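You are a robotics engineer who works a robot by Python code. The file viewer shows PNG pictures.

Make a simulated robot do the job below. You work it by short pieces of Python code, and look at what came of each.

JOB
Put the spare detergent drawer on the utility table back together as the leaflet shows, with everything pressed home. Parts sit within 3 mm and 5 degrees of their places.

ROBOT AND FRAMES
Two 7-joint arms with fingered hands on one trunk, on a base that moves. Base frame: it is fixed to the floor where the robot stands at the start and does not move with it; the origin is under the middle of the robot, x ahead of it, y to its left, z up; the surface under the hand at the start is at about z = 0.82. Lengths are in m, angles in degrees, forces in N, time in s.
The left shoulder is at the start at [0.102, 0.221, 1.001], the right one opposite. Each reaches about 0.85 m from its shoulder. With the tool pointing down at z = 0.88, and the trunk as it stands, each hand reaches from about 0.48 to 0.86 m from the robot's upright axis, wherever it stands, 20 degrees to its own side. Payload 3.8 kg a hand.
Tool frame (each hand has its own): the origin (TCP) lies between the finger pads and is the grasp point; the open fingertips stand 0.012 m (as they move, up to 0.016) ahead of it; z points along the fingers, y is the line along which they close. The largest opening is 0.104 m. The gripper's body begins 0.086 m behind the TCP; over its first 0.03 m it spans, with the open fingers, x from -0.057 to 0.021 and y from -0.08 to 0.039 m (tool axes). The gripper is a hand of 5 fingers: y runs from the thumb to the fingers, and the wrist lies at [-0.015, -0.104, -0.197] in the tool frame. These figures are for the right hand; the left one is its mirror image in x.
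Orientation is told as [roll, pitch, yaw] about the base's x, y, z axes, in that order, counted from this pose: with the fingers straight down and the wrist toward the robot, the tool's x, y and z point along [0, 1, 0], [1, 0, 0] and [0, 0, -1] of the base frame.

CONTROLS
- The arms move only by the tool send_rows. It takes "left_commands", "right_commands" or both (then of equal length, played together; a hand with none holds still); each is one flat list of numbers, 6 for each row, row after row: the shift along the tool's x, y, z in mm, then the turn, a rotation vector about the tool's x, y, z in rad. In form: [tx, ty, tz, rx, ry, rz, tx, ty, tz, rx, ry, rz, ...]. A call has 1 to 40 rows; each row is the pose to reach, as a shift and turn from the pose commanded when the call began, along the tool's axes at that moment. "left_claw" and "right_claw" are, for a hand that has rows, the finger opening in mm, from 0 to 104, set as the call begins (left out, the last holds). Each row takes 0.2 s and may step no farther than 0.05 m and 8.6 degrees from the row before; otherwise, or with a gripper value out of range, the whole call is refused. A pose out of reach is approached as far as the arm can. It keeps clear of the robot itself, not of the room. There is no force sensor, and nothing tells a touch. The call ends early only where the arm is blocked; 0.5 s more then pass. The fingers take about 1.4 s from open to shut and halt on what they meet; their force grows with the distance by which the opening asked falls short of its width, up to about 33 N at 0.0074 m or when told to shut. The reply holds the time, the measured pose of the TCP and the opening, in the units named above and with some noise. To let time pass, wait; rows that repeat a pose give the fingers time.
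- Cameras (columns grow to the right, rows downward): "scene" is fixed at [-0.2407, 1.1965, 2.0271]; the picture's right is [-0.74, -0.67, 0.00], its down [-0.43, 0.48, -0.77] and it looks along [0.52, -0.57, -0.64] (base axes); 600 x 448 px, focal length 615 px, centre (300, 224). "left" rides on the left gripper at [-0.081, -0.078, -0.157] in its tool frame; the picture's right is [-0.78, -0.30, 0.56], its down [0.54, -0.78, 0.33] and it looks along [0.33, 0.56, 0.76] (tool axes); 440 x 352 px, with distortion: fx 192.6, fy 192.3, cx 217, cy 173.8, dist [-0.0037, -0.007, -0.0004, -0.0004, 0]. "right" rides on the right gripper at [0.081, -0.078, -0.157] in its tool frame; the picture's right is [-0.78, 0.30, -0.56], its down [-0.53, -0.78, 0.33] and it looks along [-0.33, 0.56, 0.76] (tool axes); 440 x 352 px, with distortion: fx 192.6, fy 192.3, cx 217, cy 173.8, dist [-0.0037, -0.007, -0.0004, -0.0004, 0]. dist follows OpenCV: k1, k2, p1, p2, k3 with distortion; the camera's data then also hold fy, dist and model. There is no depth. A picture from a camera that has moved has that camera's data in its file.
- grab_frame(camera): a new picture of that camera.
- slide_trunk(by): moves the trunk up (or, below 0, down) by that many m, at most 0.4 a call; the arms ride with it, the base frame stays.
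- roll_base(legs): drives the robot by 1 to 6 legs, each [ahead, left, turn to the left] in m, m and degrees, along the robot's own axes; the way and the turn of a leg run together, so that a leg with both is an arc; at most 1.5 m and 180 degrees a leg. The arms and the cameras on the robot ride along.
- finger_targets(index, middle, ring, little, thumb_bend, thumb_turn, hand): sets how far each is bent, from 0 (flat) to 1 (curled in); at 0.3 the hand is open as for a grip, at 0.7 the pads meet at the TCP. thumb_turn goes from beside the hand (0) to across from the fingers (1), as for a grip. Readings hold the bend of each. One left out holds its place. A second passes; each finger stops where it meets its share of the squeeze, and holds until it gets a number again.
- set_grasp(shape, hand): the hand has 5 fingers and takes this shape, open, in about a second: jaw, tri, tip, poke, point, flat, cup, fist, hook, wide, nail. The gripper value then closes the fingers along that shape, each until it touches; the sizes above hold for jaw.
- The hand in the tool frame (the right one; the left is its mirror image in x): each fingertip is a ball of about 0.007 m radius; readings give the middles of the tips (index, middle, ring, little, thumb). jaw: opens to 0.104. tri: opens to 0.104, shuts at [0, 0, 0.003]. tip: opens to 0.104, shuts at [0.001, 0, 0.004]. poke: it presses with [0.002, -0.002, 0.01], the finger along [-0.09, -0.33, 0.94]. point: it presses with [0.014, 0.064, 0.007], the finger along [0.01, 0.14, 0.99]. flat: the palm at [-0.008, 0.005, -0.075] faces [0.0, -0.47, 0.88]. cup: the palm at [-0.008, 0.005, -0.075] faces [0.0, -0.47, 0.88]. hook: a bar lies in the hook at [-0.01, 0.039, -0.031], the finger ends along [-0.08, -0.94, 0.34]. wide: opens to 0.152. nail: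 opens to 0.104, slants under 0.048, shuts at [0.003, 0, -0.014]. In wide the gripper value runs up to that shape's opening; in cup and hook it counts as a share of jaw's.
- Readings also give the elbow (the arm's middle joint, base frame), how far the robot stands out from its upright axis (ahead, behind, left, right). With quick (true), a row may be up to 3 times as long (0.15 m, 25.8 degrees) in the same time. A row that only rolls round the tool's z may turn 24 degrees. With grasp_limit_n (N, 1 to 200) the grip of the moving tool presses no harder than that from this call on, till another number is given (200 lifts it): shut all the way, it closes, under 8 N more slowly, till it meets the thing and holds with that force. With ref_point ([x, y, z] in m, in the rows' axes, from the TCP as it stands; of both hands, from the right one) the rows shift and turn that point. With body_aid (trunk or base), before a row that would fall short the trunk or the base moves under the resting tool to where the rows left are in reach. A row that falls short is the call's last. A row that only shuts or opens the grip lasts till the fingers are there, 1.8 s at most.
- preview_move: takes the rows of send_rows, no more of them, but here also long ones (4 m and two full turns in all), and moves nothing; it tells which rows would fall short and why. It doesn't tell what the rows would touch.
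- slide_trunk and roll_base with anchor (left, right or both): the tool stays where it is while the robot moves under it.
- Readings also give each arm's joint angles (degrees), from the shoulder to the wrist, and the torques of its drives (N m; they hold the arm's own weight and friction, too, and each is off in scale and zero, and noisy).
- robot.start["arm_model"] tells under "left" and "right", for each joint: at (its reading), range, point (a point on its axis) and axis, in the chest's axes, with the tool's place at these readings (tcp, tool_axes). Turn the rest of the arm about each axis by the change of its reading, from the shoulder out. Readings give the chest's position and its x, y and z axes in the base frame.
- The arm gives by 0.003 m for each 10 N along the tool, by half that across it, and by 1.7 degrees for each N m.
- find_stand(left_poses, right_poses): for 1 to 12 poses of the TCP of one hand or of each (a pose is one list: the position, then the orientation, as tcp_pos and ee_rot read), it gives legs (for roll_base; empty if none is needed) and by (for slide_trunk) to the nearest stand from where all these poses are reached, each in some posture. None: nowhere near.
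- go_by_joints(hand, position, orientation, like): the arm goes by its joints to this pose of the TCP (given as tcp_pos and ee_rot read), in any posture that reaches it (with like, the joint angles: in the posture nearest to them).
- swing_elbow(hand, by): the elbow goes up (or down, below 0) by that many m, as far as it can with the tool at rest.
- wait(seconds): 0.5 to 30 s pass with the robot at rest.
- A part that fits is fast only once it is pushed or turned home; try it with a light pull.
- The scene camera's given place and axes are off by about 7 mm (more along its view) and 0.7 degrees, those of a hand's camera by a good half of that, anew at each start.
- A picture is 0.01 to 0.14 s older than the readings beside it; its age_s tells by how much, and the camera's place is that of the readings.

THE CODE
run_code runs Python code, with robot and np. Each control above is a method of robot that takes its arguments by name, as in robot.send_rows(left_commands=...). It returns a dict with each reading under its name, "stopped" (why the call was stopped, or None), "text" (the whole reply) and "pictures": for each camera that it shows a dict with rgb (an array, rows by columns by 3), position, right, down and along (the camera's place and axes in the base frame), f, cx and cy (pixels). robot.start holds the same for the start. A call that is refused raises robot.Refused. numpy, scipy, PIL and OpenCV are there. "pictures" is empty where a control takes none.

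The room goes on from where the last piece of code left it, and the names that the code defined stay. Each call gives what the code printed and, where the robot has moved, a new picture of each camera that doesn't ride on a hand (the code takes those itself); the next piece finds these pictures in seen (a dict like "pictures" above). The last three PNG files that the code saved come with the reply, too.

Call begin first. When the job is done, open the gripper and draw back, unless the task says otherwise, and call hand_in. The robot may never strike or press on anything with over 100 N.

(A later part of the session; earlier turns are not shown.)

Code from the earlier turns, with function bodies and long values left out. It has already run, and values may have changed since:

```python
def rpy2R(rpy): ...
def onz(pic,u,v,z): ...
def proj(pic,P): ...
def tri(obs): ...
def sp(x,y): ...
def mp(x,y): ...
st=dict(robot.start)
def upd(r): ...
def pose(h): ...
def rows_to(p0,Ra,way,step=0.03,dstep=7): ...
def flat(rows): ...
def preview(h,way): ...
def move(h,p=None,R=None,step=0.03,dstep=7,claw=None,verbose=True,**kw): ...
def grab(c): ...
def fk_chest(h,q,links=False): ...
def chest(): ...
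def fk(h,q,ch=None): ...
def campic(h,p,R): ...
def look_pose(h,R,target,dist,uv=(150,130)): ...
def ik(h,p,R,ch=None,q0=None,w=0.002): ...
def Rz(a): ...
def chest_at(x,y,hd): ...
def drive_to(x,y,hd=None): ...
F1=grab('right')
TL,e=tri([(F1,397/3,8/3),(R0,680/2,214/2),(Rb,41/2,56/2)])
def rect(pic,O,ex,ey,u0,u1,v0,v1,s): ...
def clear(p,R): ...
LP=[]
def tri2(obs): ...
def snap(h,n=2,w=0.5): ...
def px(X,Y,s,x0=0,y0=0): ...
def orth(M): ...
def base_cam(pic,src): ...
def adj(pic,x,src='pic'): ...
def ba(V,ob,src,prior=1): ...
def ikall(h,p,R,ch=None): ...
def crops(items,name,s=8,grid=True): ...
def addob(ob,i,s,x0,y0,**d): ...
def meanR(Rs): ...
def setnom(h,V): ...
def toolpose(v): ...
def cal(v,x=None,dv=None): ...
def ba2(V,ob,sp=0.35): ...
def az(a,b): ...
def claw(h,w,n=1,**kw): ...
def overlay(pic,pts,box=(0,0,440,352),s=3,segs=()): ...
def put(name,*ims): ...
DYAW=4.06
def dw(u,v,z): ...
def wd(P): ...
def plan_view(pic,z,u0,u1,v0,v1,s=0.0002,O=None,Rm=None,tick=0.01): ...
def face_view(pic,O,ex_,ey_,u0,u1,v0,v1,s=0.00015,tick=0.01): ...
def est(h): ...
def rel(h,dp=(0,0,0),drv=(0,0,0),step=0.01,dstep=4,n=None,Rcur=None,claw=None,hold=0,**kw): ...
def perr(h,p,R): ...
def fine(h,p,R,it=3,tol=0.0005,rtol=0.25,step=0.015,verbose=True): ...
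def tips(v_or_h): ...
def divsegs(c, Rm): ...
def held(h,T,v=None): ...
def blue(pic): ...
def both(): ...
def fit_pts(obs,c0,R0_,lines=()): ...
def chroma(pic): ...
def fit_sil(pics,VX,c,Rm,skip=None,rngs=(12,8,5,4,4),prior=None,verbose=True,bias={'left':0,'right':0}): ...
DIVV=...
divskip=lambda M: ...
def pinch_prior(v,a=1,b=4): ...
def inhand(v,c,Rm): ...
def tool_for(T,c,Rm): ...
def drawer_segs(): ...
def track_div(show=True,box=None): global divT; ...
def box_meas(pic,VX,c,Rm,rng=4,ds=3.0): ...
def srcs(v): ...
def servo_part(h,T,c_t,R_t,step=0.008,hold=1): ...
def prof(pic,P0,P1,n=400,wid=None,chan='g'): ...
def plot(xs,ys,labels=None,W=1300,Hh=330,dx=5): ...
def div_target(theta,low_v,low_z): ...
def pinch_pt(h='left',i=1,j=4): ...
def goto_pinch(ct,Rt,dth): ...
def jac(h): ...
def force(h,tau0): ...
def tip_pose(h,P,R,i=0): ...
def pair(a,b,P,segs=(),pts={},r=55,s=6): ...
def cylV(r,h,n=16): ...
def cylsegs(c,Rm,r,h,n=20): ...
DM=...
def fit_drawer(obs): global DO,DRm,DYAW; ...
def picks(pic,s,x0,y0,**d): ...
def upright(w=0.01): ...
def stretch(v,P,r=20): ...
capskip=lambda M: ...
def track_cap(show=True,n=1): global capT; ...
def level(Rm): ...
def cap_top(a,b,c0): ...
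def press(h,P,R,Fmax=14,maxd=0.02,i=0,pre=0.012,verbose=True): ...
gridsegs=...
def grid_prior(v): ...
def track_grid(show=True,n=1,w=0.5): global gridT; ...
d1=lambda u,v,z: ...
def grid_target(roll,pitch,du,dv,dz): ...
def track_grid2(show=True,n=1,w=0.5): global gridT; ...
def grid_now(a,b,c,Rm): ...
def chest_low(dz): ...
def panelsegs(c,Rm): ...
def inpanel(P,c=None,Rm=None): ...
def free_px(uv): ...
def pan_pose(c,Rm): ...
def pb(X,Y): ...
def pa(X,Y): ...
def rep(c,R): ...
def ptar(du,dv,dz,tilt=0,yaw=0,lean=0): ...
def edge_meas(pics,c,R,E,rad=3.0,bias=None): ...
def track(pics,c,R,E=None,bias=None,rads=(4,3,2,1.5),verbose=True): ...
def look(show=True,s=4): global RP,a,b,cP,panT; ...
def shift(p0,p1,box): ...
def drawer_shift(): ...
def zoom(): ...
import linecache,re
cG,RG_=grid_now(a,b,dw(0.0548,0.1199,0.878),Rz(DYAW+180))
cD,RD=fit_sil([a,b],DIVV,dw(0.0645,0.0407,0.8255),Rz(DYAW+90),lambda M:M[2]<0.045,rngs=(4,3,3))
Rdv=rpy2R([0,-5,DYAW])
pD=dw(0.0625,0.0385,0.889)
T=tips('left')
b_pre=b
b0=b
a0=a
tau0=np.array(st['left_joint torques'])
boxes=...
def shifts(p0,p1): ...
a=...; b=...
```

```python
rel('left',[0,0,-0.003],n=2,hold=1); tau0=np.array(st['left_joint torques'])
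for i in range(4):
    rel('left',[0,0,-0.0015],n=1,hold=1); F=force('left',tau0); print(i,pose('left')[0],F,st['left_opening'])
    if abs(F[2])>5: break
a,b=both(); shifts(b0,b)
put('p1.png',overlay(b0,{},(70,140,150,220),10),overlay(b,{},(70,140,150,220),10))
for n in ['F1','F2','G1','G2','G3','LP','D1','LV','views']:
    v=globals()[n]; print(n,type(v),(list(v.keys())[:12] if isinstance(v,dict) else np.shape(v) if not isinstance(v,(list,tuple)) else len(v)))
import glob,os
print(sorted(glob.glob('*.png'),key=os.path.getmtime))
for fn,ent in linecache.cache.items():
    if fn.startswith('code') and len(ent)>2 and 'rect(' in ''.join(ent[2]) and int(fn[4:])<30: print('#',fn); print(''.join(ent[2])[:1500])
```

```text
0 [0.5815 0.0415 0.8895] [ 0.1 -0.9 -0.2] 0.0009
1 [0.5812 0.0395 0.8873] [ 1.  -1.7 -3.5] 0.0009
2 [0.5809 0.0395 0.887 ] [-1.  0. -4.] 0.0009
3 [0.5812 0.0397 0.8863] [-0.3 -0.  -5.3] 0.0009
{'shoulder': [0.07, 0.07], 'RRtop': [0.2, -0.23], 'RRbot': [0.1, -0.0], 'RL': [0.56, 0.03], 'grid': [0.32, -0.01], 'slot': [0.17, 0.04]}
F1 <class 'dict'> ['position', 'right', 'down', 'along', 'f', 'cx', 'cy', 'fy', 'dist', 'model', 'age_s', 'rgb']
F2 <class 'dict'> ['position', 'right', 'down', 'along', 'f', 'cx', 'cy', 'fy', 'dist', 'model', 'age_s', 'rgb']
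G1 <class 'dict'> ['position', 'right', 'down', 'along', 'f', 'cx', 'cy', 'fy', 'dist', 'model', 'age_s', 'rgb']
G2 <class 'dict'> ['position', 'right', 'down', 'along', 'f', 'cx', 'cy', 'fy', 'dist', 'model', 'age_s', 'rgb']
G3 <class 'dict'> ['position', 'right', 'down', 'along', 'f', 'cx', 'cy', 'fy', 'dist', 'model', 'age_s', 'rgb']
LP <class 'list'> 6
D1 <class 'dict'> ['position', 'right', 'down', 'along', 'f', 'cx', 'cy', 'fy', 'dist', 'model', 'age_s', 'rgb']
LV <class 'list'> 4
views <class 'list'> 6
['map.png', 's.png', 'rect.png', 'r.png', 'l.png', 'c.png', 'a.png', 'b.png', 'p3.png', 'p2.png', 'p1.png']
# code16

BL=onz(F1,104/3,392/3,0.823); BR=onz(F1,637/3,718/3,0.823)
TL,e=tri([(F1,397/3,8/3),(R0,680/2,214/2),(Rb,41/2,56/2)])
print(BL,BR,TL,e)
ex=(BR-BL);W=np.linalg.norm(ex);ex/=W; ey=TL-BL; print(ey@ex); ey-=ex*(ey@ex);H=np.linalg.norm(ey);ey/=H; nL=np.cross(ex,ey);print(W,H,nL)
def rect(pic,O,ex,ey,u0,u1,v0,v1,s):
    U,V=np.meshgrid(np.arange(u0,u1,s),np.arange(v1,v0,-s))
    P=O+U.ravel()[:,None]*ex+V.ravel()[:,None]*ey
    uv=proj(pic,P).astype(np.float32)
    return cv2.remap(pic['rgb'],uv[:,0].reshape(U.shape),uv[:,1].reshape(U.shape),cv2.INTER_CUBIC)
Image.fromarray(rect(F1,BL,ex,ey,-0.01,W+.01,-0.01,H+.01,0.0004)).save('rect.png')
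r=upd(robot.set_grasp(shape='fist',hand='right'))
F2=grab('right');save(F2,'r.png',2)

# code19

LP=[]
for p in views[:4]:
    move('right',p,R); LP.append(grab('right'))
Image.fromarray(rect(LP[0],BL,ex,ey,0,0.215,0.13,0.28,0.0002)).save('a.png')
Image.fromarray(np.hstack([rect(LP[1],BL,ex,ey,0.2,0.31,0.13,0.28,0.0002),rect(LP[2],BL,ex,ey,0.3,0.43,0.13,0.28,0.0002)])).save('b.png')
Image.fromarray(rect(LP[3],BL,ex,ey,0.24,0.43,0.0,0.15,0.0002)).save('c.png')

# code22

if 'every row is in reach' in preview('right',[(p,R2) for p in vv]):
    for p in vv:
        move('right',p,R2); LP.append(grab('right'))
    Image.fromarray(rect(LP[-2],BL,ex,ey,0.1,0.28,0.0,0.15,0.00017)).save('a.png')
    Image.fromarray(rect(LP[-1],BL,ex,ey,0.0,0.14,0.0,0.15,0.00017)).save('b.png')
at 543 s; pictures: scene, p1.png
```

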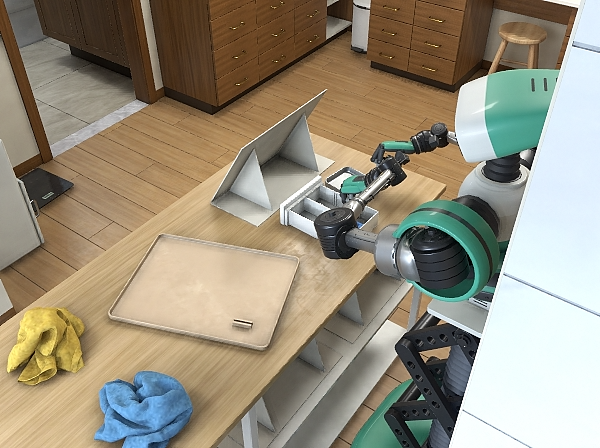

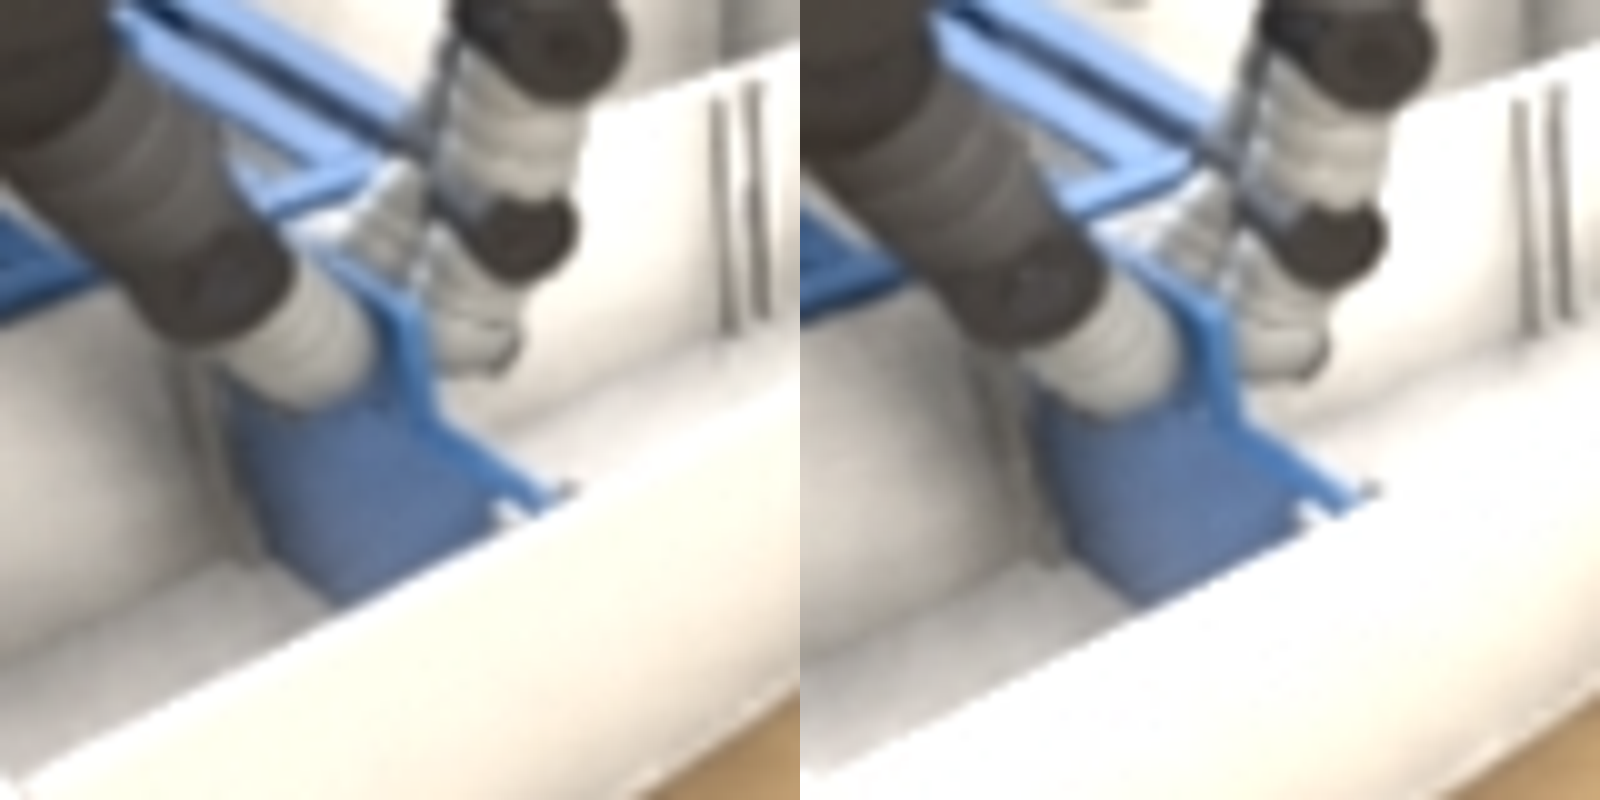

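```python
rel('left',[0,0,0.002],n=1)
BL_=onz(F1,104/3,392/3,0.823); BR_=onz(F1,637/3,718/3,0.823)
TL_=BL_*0+TL
ex_=(BR_-BL_);W__=np.linalg.norm(ex_);ex_/=W__; ey_=TL_-BL_; ey_-=ex_*(ey_@ex_);H__=np.linalg.norm(ey_);ey_/=H__; print(W__,H__)
put('p1.png',rect(LP[0],BL_,ex_,ey_,0,0.215,0.13,0.28,0.0002),rect(LP[1],BL_,ex_,ey_,0.2,0.31,0.13,0.28,0.0002))
put('p2.png',rect(LP[2],BL_,ex_,ey_,0.28,0.43,0.13,0.28,0.0002),rect(LP[3],BL_,ex_,ey_,0.24,0.43,0.0,0.15,0.0002))
put('p3.png',rect(LP[-1],BL_,ex_,ey_,0.0,0.14,0.0,0.15,0.0002),rect(LP[-2],BL_,ex_,ey_,0.1,0.28,0.0,0.15,0.0002))
```

```text
0.42703037782670994 0.3014997208769306
at 544 s; pictures: scene, p1.png, p2.png, p3.png
```

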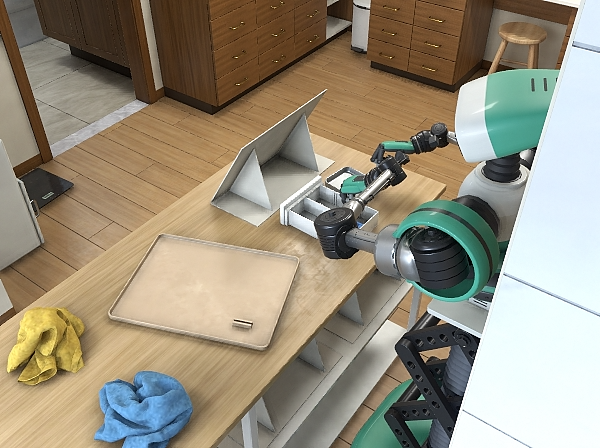

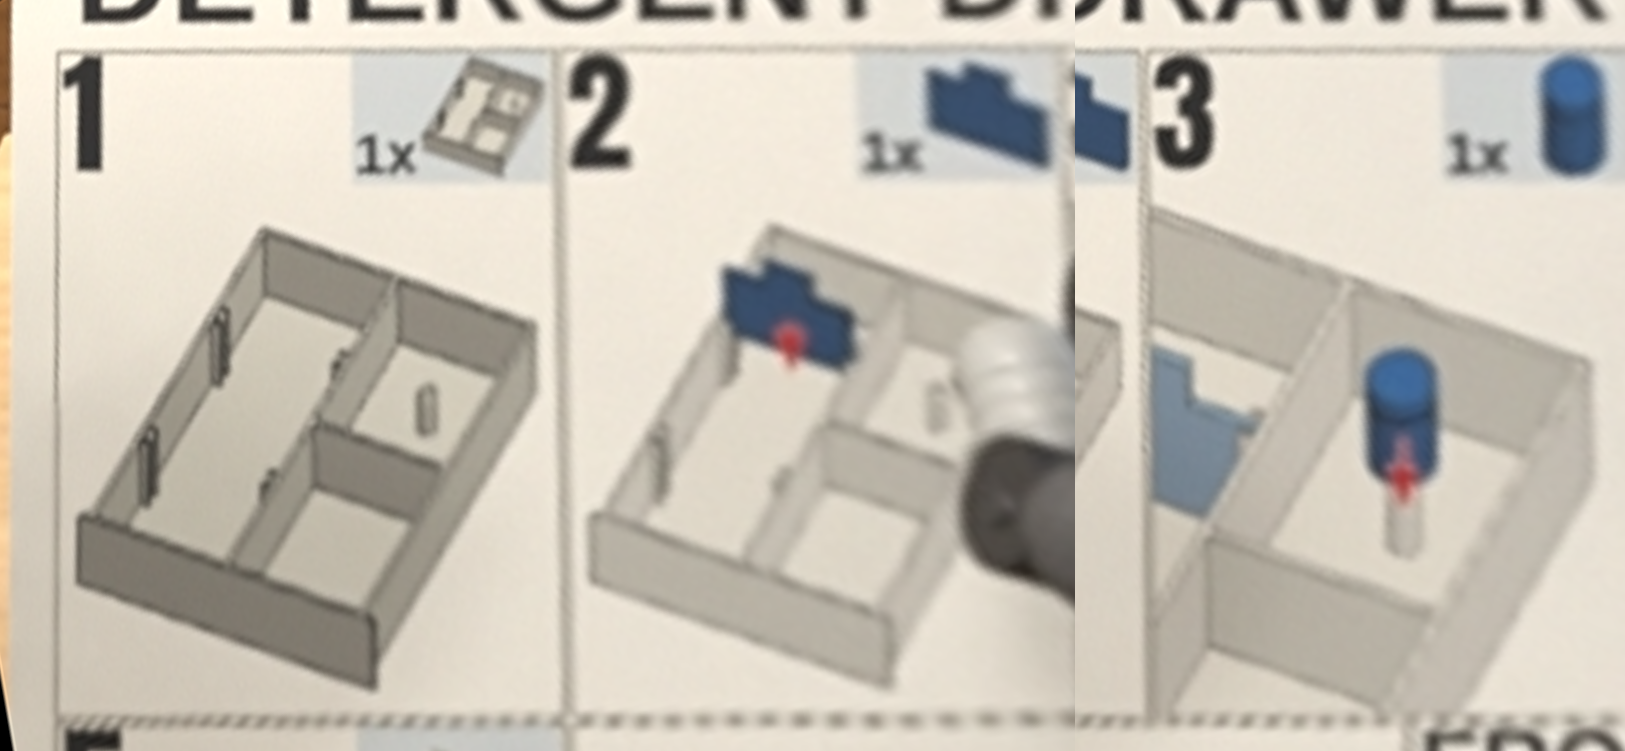

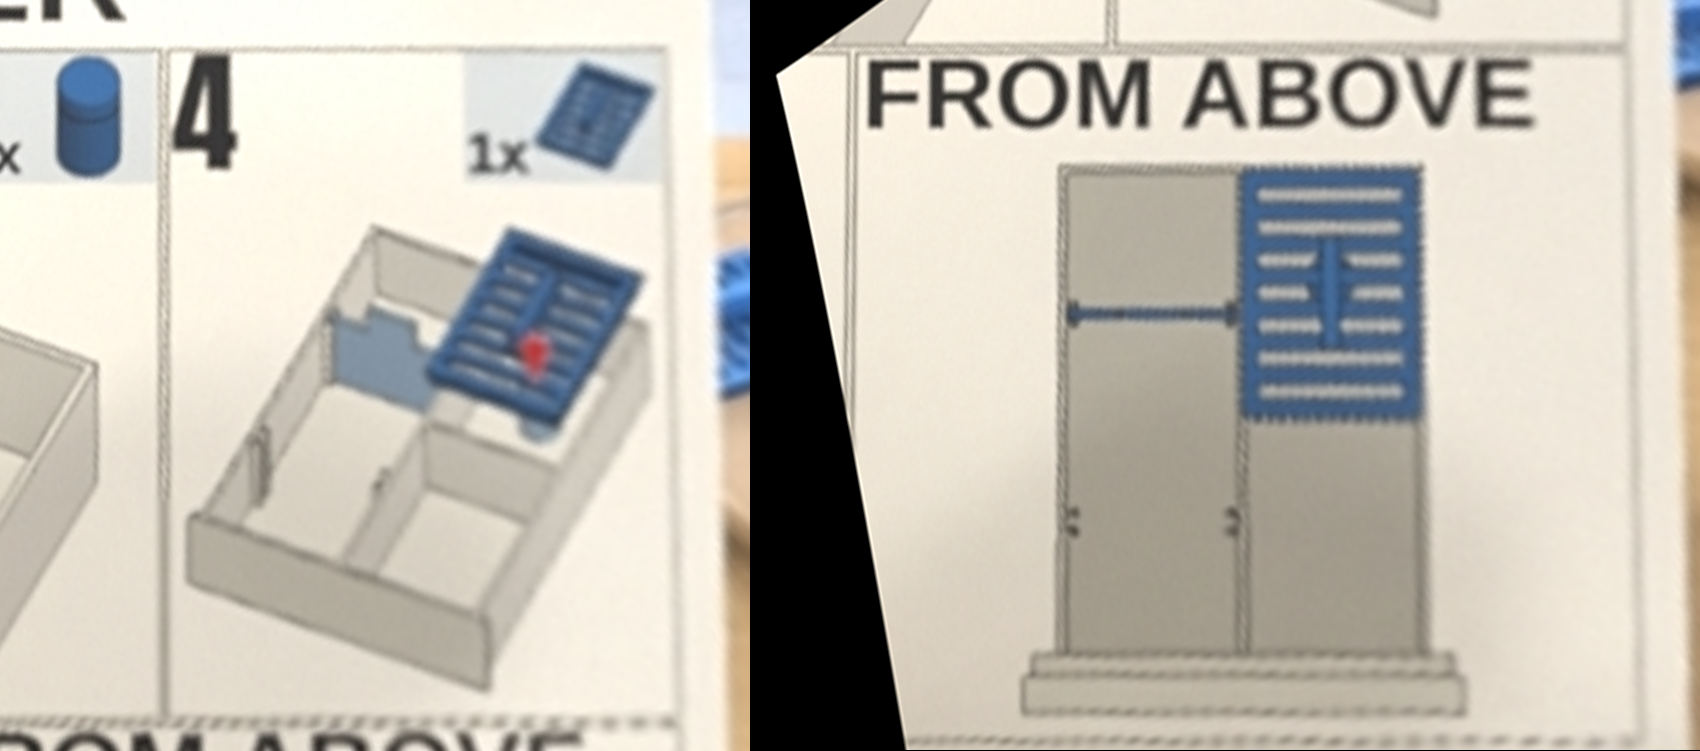

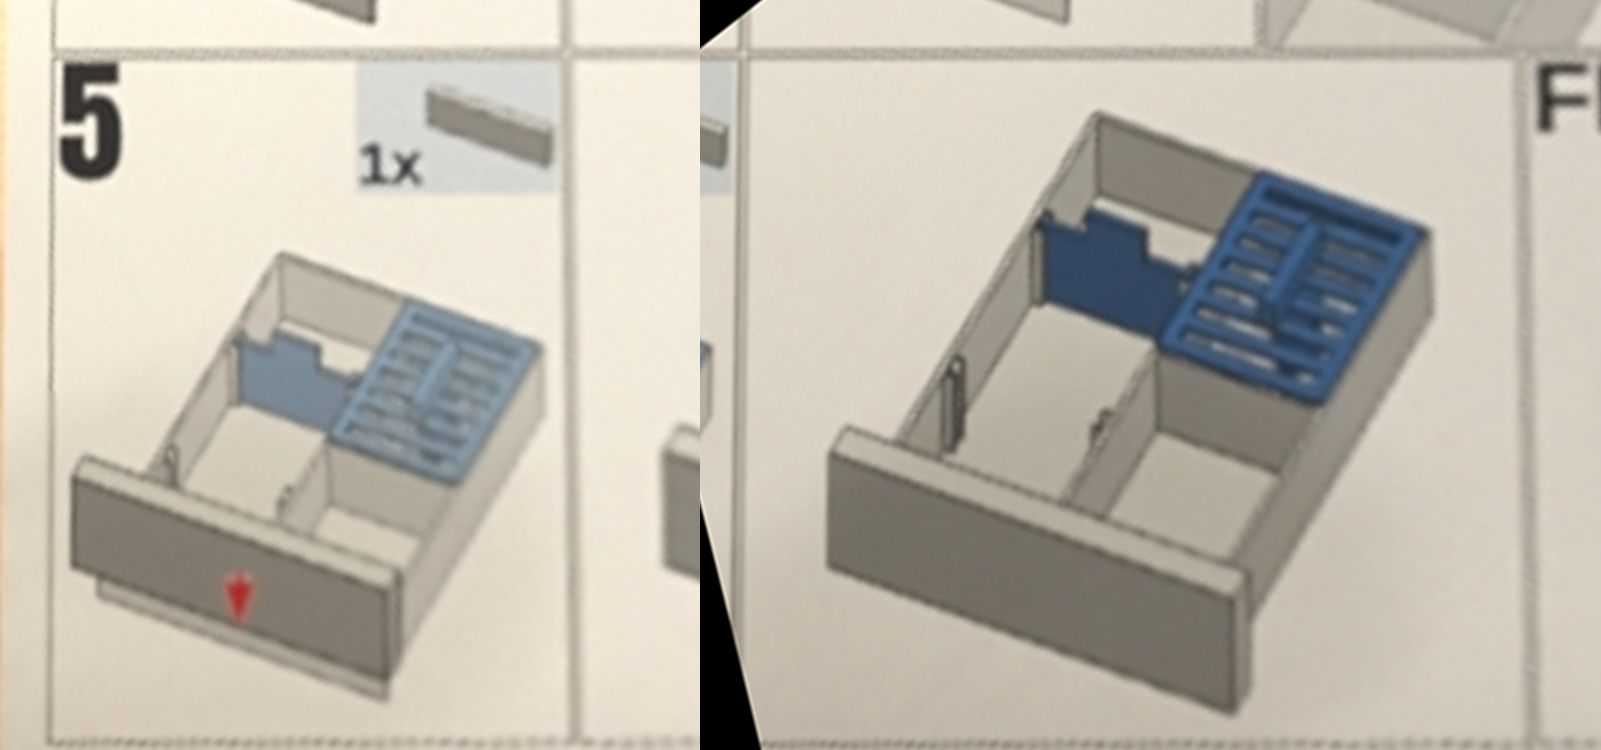

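```python
claw('left',20,n=3); rel('left',[0,0,0.045],step=0.008,hold=1)
upd(robot.set_grasp(shape='poke',hand='left')); upd(robot.wait(seconds=0.5))
a,b=both()
cD,RD=fit_sil([a,b],DIVV,dw(0.0635,0.0407,0.8255),Rz(DYAW+90),lambda M:M[2]<0.045,rngs=(4,3,3)); top_=cD+RD@[0,0,0.068]; print('divider',wd(cD)*1000,'tab top',wd(top_)*1000)
Rp=rpy2R([-3,-20,4])
Pt=np.r_[top_[:2],0.894]
p=tip_pose('left',Pt+[0,0,0.007],Rp,0)
print(preview('left',[(p+[0,0,0.03],Rp),(p-[0,0,0.01],Rp)]))
move('left',p+[0,0,0.03],Rp,step=0.015,dstep=5); fine('left',p+[0,0,0.004],Rp,it=3,tol=0.0007,step=0.008)
a,b=both(); b_pre=b
put('p1.png',overlay(a,{'t':Pt},(170,130,330,280),5),overlay(b,{'t':Pt},(40,100,170,230),6))
print(wd(tips('left')['i'])*1000)
```

```text
fit [0.5843 0.0494 0.8205] [-1.4 -4.4 94.9] n [19, 12] med 0.18 inl 0.81
divider [ 66.7159  47.809  820.5146] tab top [ 65.1893  42.6067 888.2981]
every row is in reach
left fingertips at the last pose, as now bent (base frame): [[0.583, 0.043, 0.892], [0.56, 0.056, 0.936], [0.554, 0.072, 0.942], [0.549, 0.085, 0.946], [0.564, 0.041, 0.931]]
left at [0.5807 0.0474 0.9339] [ -2.9 -19.7   4. ] err mm [-0.1974  0.5191  0.3768] deg 0.32 open 0.0
left fine: target [0.5809 0.0469 0.9075] left mm [-0.0771 -0.303   0.1798] deg [ 0.2102 -0.0852 -0.0103] open 0.0
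[ 65.2826  42.8952 904.8273]
at 553 s; pictures: scene, p1.png
```

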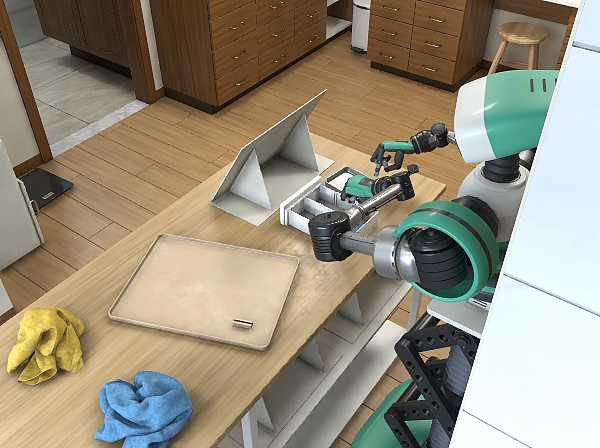

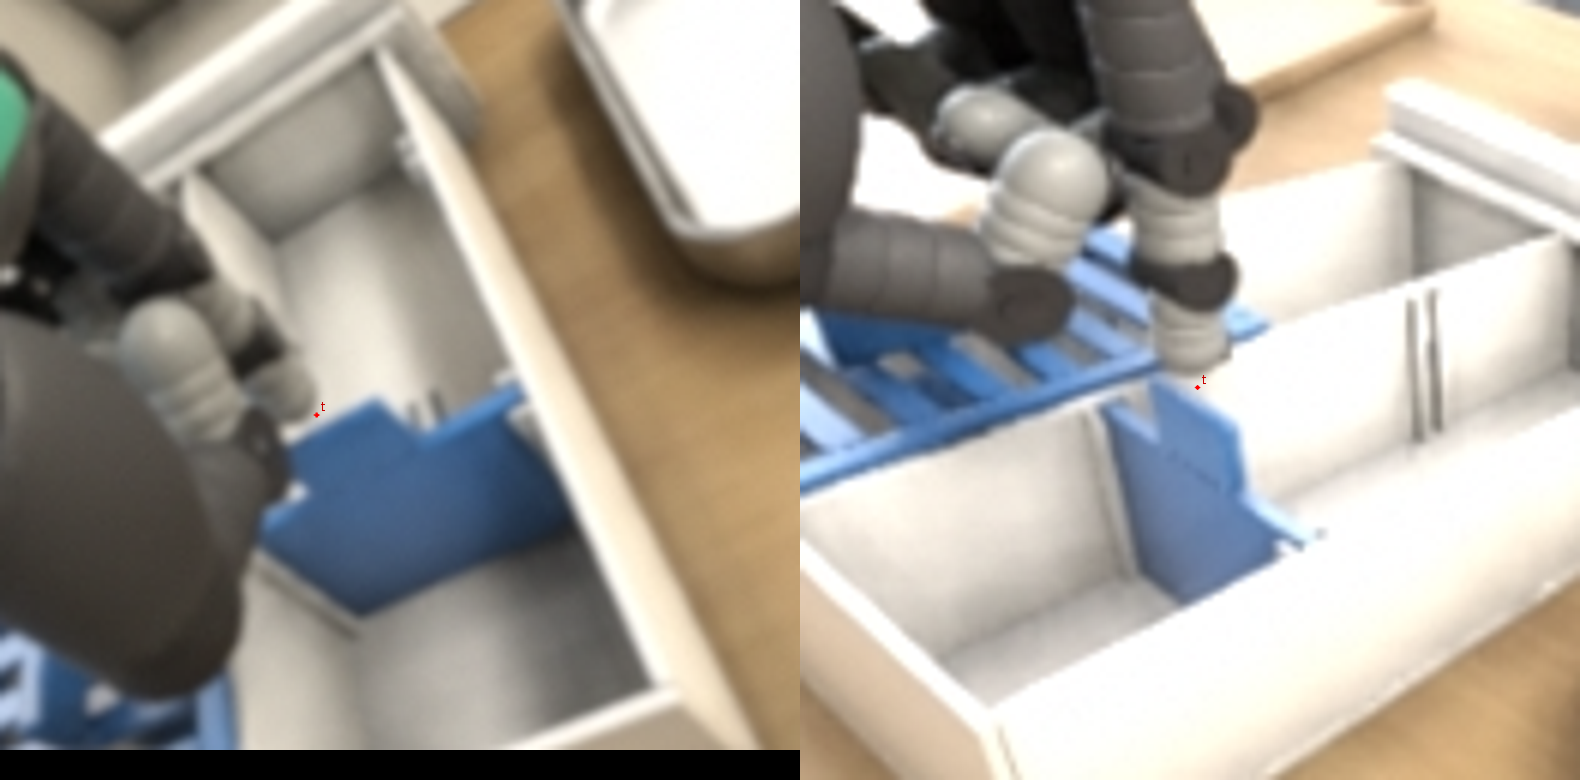

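```python
Pt,e_=tri([(a,*px(331,426,5,170,130)),(b,*px(394,405,6,40,100))]); print(wd(Pt)*1000,e_)
Pt=np.r_[Pt[:2],0.8935]
d=press('left',Pt,Rp,Fmax=26,maxd=0.028)
a,b=both(); shifts(b_pre,b)
put('p1.png',overlay(a,{'t':Pt},(170,130,330,280),5),overlay(b,{'t':Pt},(40,100,170,230),6))
rel('left',[0,0,d],step=0.002); rel('left',[0,0,0.02],step=0.01)
a,b=both(); shifts(b_pre,b)
put('p2.png',overlay(b_pre,{},(70,140,150,220),10),overlay(b,{},(70,140,150,220),10))
```

```text
[ 63.18    41.2553 890.9965] [0.0, 0.0]
4 [ 0.  -1.   7.5] [-0.0028, 0.001, 0.0032] [-0.6  0.4  0.7]
6 [ 0.1 -1.2  6.6] [-0.0028, 0.001, 0.0032] [-1.3  1.2  1.6]
8 [ 1.1 -0.5  4.7] [-0.0023, 0.0012, 0.0034] [-0.9  0.6  0.1]
10 [ 2.3 -1.   4.6] [-0.0021, 0.0036, 0.0037] [-1.3  2.3 -0.8]
12 [-1.8 -1.9  3.4] [-0.0033, -0.0019, 0.0021] [-3.   1.8 -3.2]
14 [-5.  -0.9  2.7] [-0.0032, -0.0045, 0.0014] [-4.9  2.7 -6.2]
16 [-5.3 -2.   3. ] [-0.005, -0.0058, 0.0003] [-4.7  0.5 -8.4]
18 [-6.6 -2.2  3.1] [-0.0034, -0.0062, 0.0001] [ -2.9  -0.3 -13.9]
20 [-5.2 -1.8  1.8] [-0.0034, -0.0049, 0.0006] [ -3.8   0.9 -15.8]
22 [-5.2 -1.7  4. ] [-0.0034, -0.0051, -0.0004] [ -5.2   1.1 -20. ]
24 [-5.6 -1.5  3. ] [-0.0047, -0.0061, -0.0003] [ -4.9  -0.4 -22.4]
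26 [-5.  -0.7  3.9] [-0.0023, -0.0052, -0.0012] [ -5.5   0.8 -26.3]
{'shoulder': [-0.0, -0.02], 'RRtop': [0.07, 1.24], 'RRbot': [-1.52, 1.31], 'RL': [-1.73, 1.09], 'grid': [-1.22, 1.72], 'slot': [-0.01, 1.03]}
{'shoulder': [-0.53, 0.08], 'RRtop': [-0.05, -0.34], 'RRbot': [-0.05, 0.15], 'RL': [-3.0, 4.59], 'grid': [0.01, 0.01], 'slot': [-0.03, 0.28]}
at 569 s; pictures: scene, p1.png, p2.png
```

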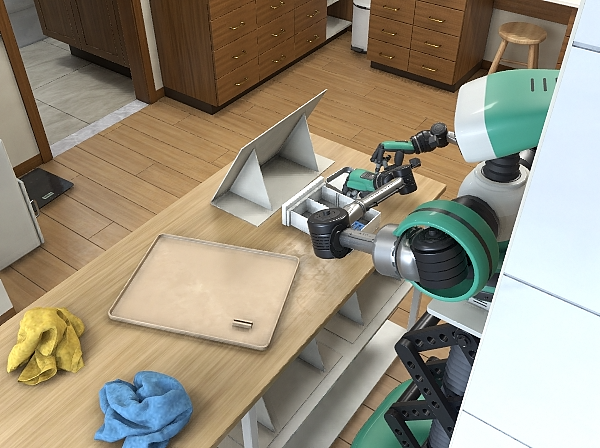

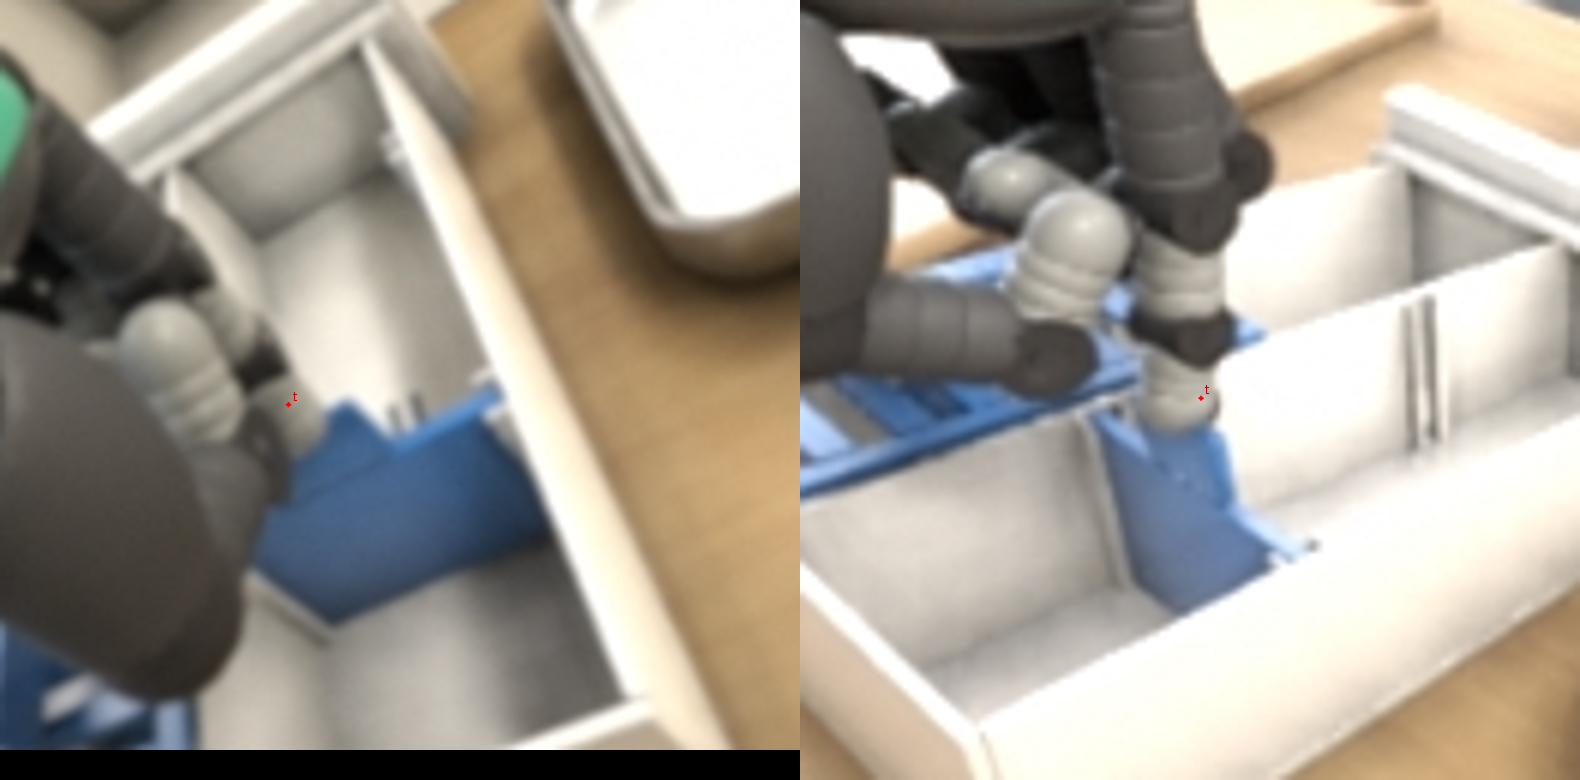

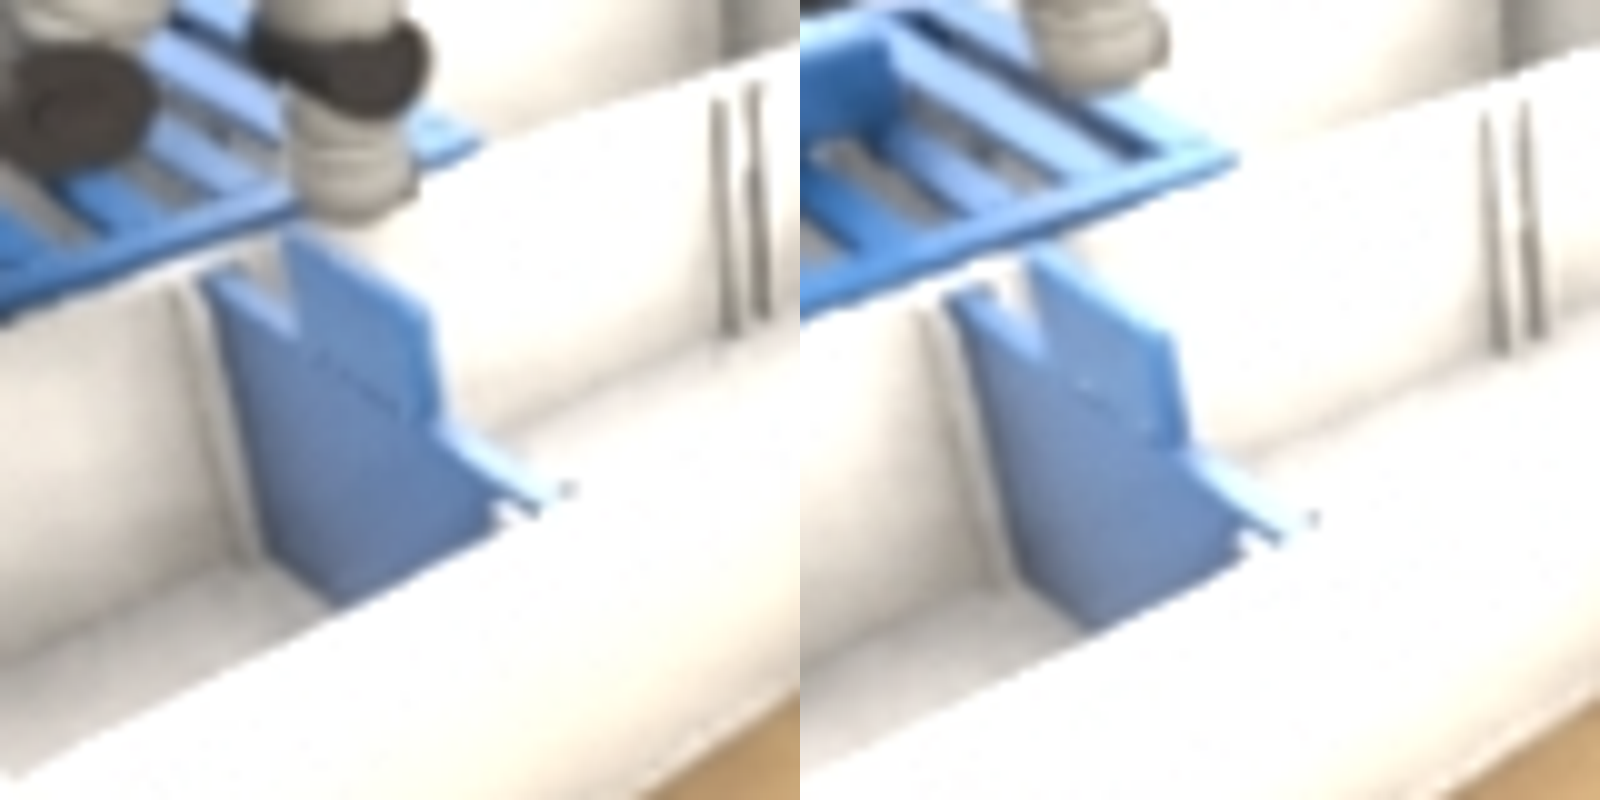

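```python
move('left',[0.63,0.10,0.99],rpy2R([-8,0,4]),step=0.015,dstep=5)
upd(robot.set_grasp(shape='tri',hand='left')); claw('left',22,n=4)
a,b=both()
put('p1.png',overlay(a,{k:dw(*v) for k,v in DM.items()},(200,100,440,322),4),overlay(b,{k:dw(*v) for k,v in DM.items()},(0,80,240,300),4))
```

```text
left at [0.6311 0.1007 0.9901] [-8.2  0.2  3.9] err mm [1.1 0.7 0.1] deg 0.3 open 0.0
at 574 s; pictures: scene, p1.png
```

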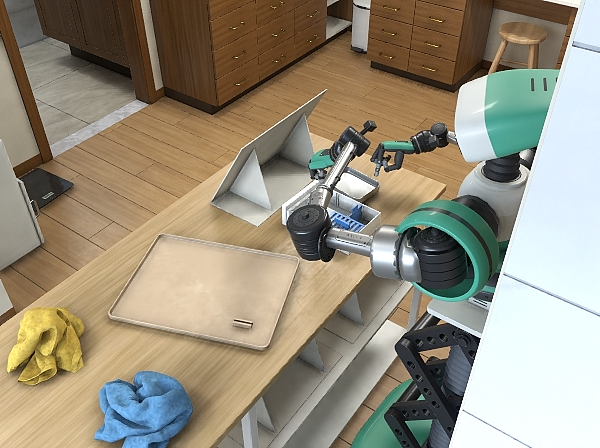

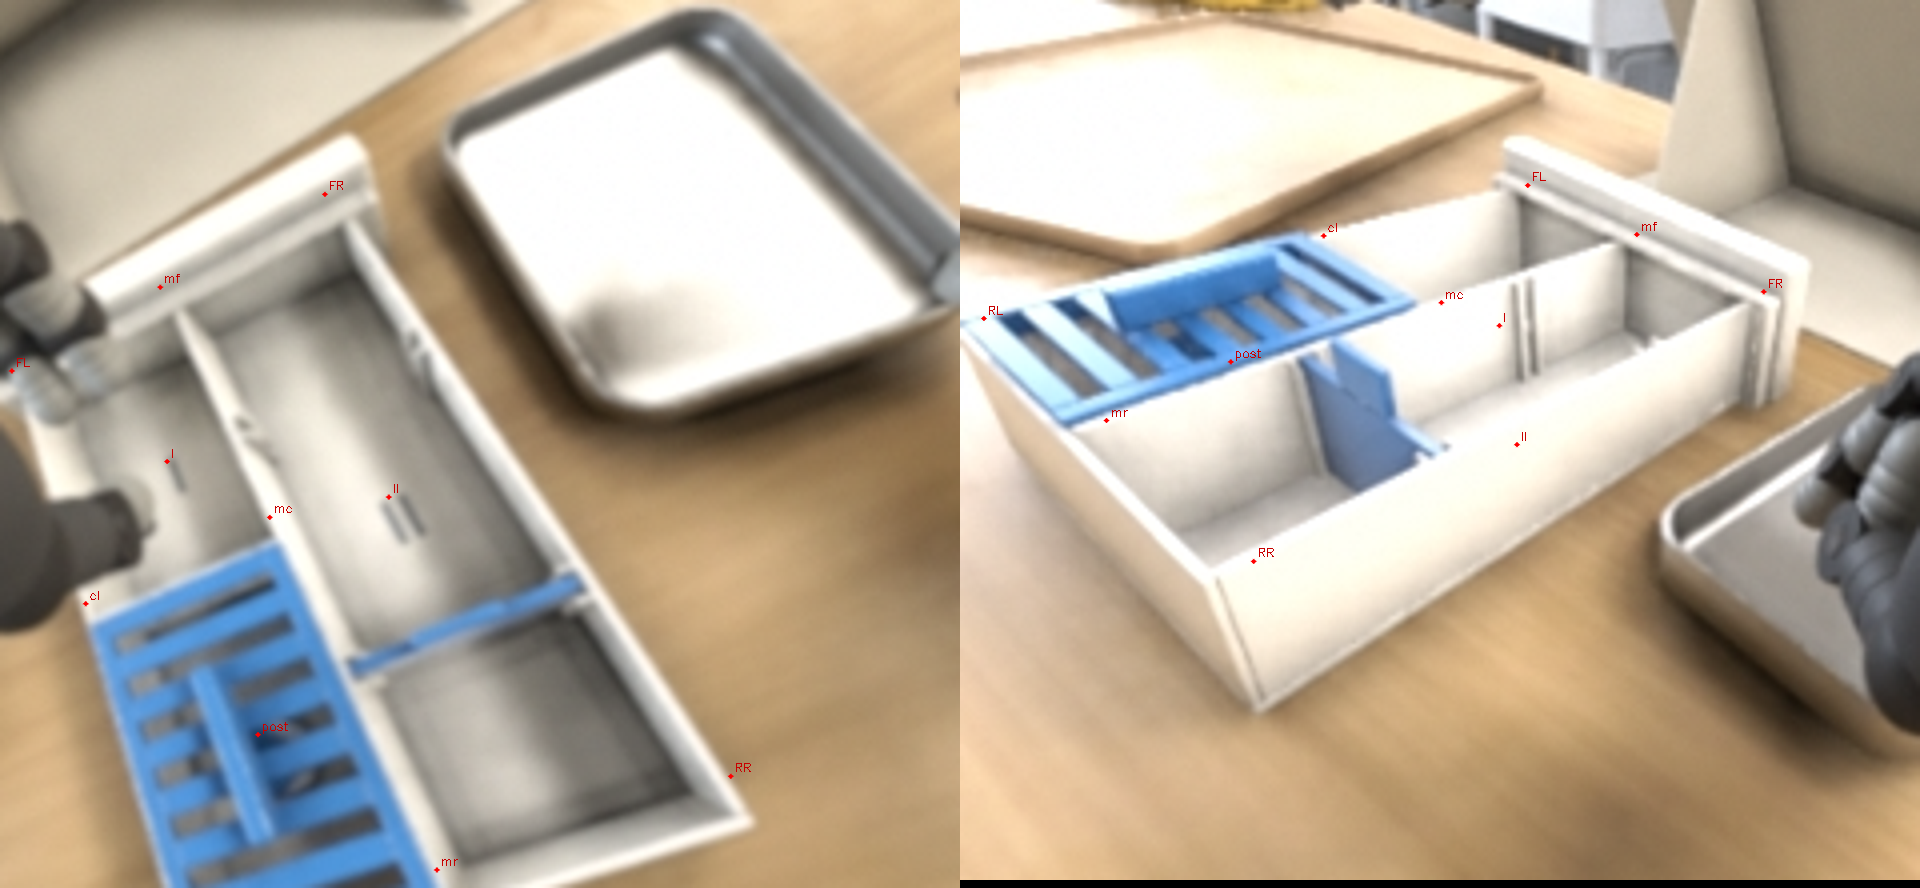

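```python
fit_drawer(picks(a,4,200,100,RR=(754,824),I=(179,479),II=(403,519),mc=(283,541))+picks(b,4,0,80,RR=(248,580),mr=(109,432),mc=(458,308)))
Rdv=rpy2R([0,-5,DYAW]); pD=dw(0.0635,0.0385,0.889)
move('left',pD+[0,0,0.05],Rdv,step=0.02); fine('left',pD+[0,0,0.025],Rdv,it=2,tol=0.001)
fine('left',pD,Rdv,it=2,tol=0.001,step=0.008)
claw('left',10,n=3,grasp_limit_n=7); claw('left',0.5,n=4,grasp_limit_n=7); print(st['left_opening'])
def avg(h,n=3):
    P=[cal(snap(h,1,0)) for i in range(n)]; q=dict(P[-1]); q['rgb']=np.mean([p['rgb'] for p in P],0).round().astype(np.uint8); q.pop('ch',None); return q
b0=avg('right'); a0=avg('left'); tau0=np.array(st['left_joint torques']); z0=est('left')[0][2]
rel('left',[0,0,0.0028],n=2,hold=1); b=avg('right'); a=avg('left'); print((est('left')[0][2]-z0)*1000,force('left',tau0))
boxes=dict(shoulder=(106,182,116,194),RRtop=(52,214,72,232),RRbot=(64,244,85,264),grid=(15,172,40,190),slot=(133,143,148,180))
shifts(b0,b)
put('p1.png',overlay(b0,{},(60,150,140,220),10),overlay(b,{},(60,150,140,220),10))
put('p2.png',overlay(a0,{},(200,170,290,250),9),overlay(a,{},(200,170,290,250),9))
```

```text
drawer [ 0.5108 -0.0024  3.0552] res [ 0.2 -0.9 -0.8 -0.6 -0.2 -0.2 -0.4 -0.2 -0.7  0.6 -0.8  0.   0.6  0.5]
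left at [0.5709 0.0395 0.9408] [-0.1 -5.1  3.3] err mm [-1.2305  0.0382  1.8   ] deg 0.27 open 0.022
left fine: target [0.5721 0.0395 0.914 ] left mm [0.349  0.7477 0.3565] deg [ 0.2026  0.2109 -0.1247] open 0.022
left fine: target [0.5721 0.0395 0.889 ] left mm [-0.5591 -0.3432  0.0754] deg [ 0.0538  0.1216 -0.0967] open 0.022
0.0078
2.466420723674978 [-0.4  0.3  1.5]
{'shoulder': [0.06, -1.63], 'RRtop': [0.02, 0.16], 'RRbot': [-0.0, 0.02], 'grid': [0.01, 0.02], 'slot': [-0.01, 0.02]}
at 583 s; pictures: scene, p1.png, p2.png
```

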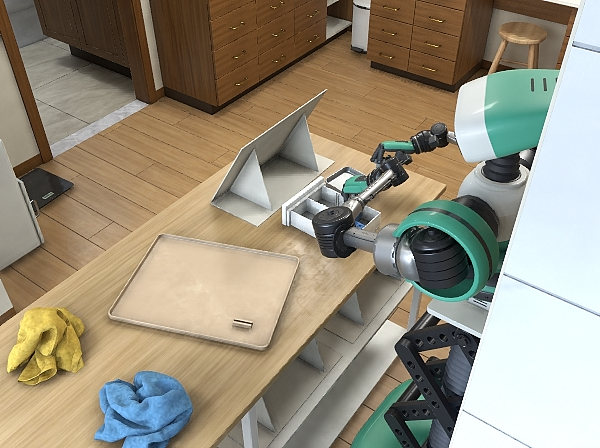

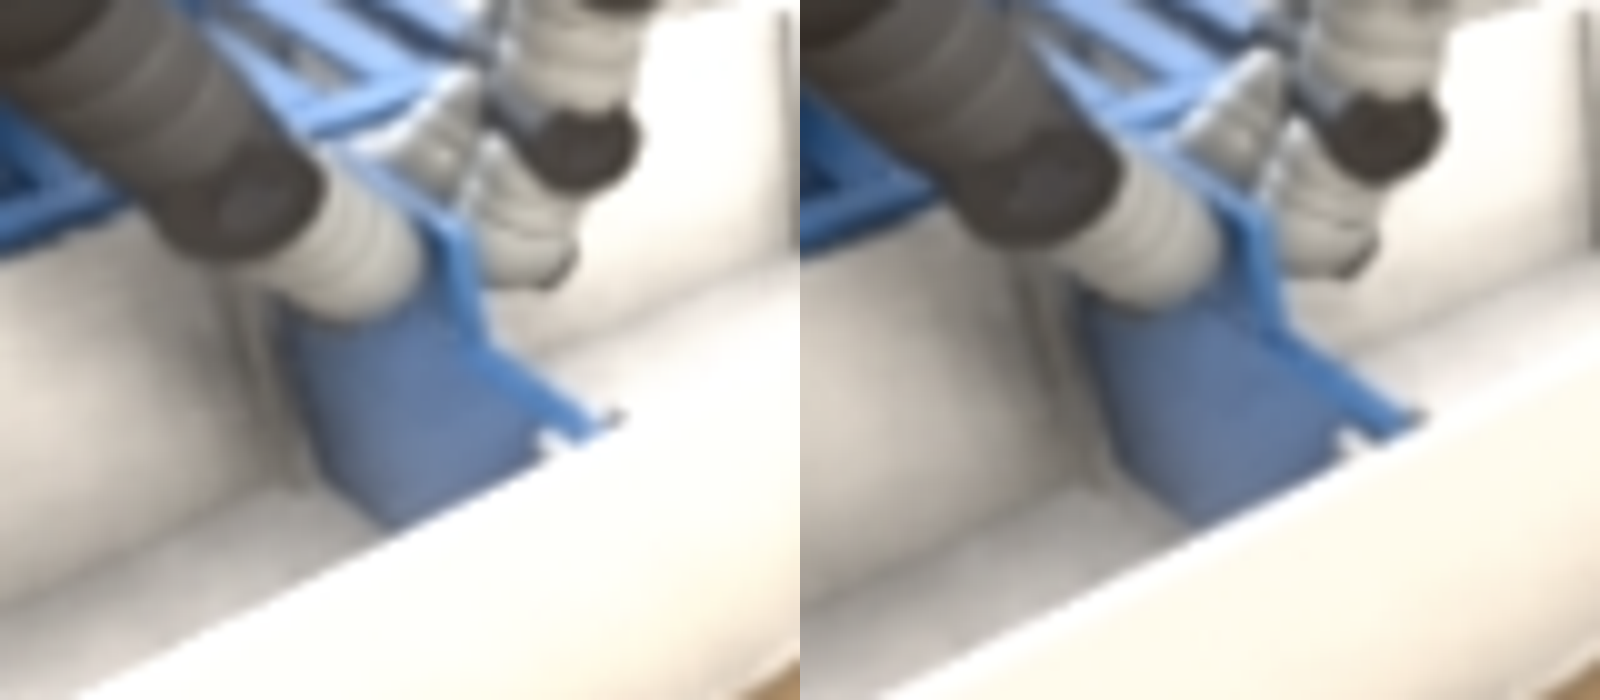

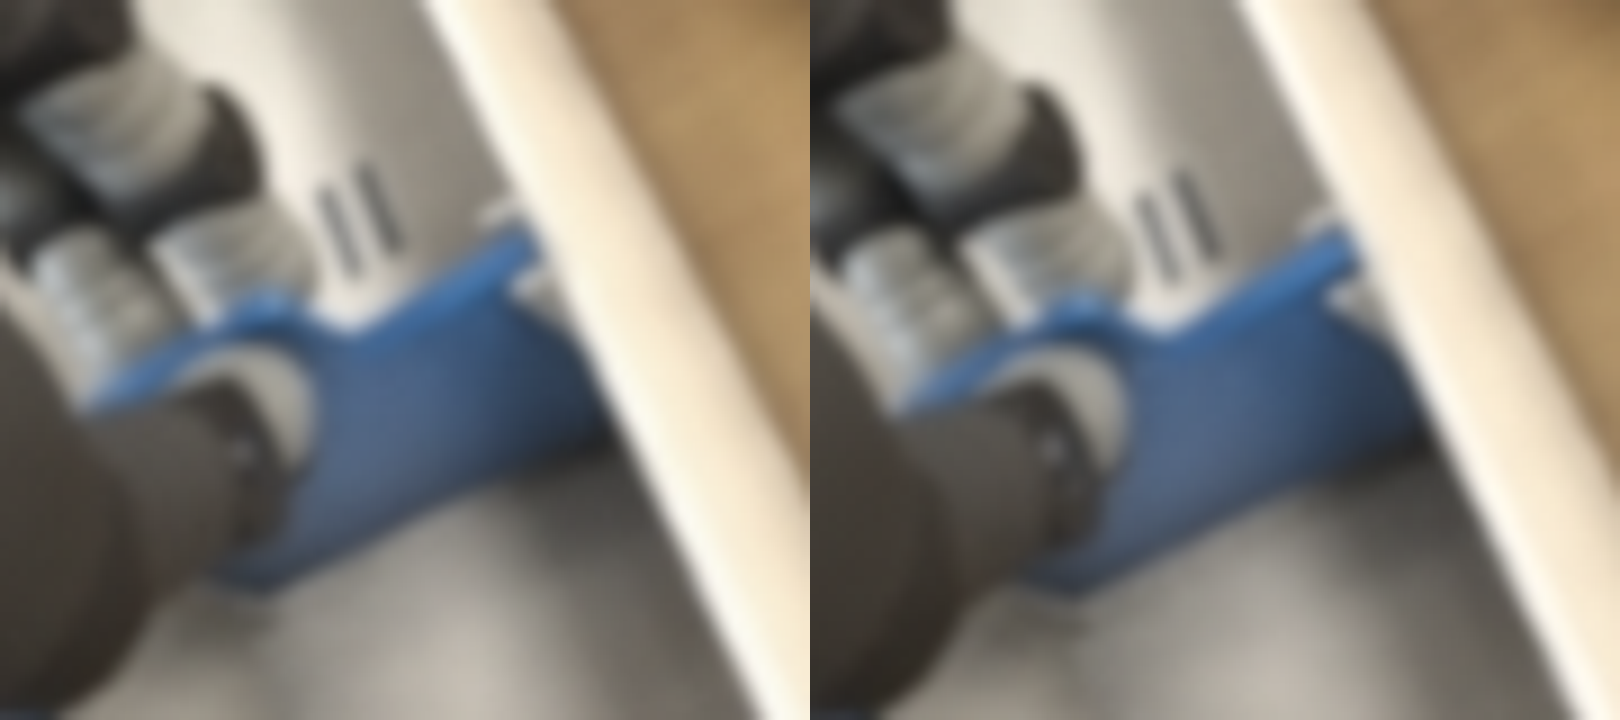

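```python
rel('left',[0,0,-0.002],n=1,hold=1); tau0=np.array(st['left_joint torques'])
for i in range(5):
    rel('left',[0,0,-0.0015],n=1,hold=1); F=force('left',tau0); print(i,pose('left')[0],F,st['left_opening'])
    if abs(F[2])>5: break
rel('left',[0,0,0.002],n=1)
claw('left',20,n=3); rel('left',[0,0,0.06],step=0.008,hold=1)
b=avg('right'); shifts(b0,b)
Rgr=rpy2R([0,-3,DYAW-90]); pGr=dw(0.0548-0.002,0.1199,0.8925)
print(preview('left',[(pGr+[0,0,0.07],rpy2R([0,-3,-40])),(pGr+[0,0,0.06],Rgr),(pGr,Rgr)]))
print(st['left_joint angles'],st['left_elbow'])
```

```text
0 [0.5729 0.0401 0.8897] [-0.9  0.9  0.6] 0.0078
1 [0.5734 0.0394 0.8873] [-0.4  0.1 -2.4] 0.0078
2 [0.5734 0.0401 0.8867] [ 0.5 -0.9 -4.6] 0.0079
3 [0.5732 0.0392 0.8859] [-0.   0.1 -3.9] 0.0067
4 [0.5726 0.0394 0.8844] [ 0.9 -0.9 -5.5] 0.0066
{'shoulder': [-1.05, 1.84], 'RRtop': [0.01, -0.0], 'RRbot': [-0.02, -0.02], 'grid': [0.02, -0.01], 'slot': [-0.0, 0.02]}
every row is in reach
left fingertips at the last pose, as now bent (base frame): [[0.551, 0.103, 0.889], [0.569, 0.104, 0.89], [0.583, 0.131, 0.948], [0.594, 0.133, 0.954], [0.558, 0.138, 0.889]]
[74.2, -2.2, -87.6, 86.7, 28.2, -90.3, 87.7] [0.3965, 0.3744, 1.1292]
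at 590 s; pictures: scene
```

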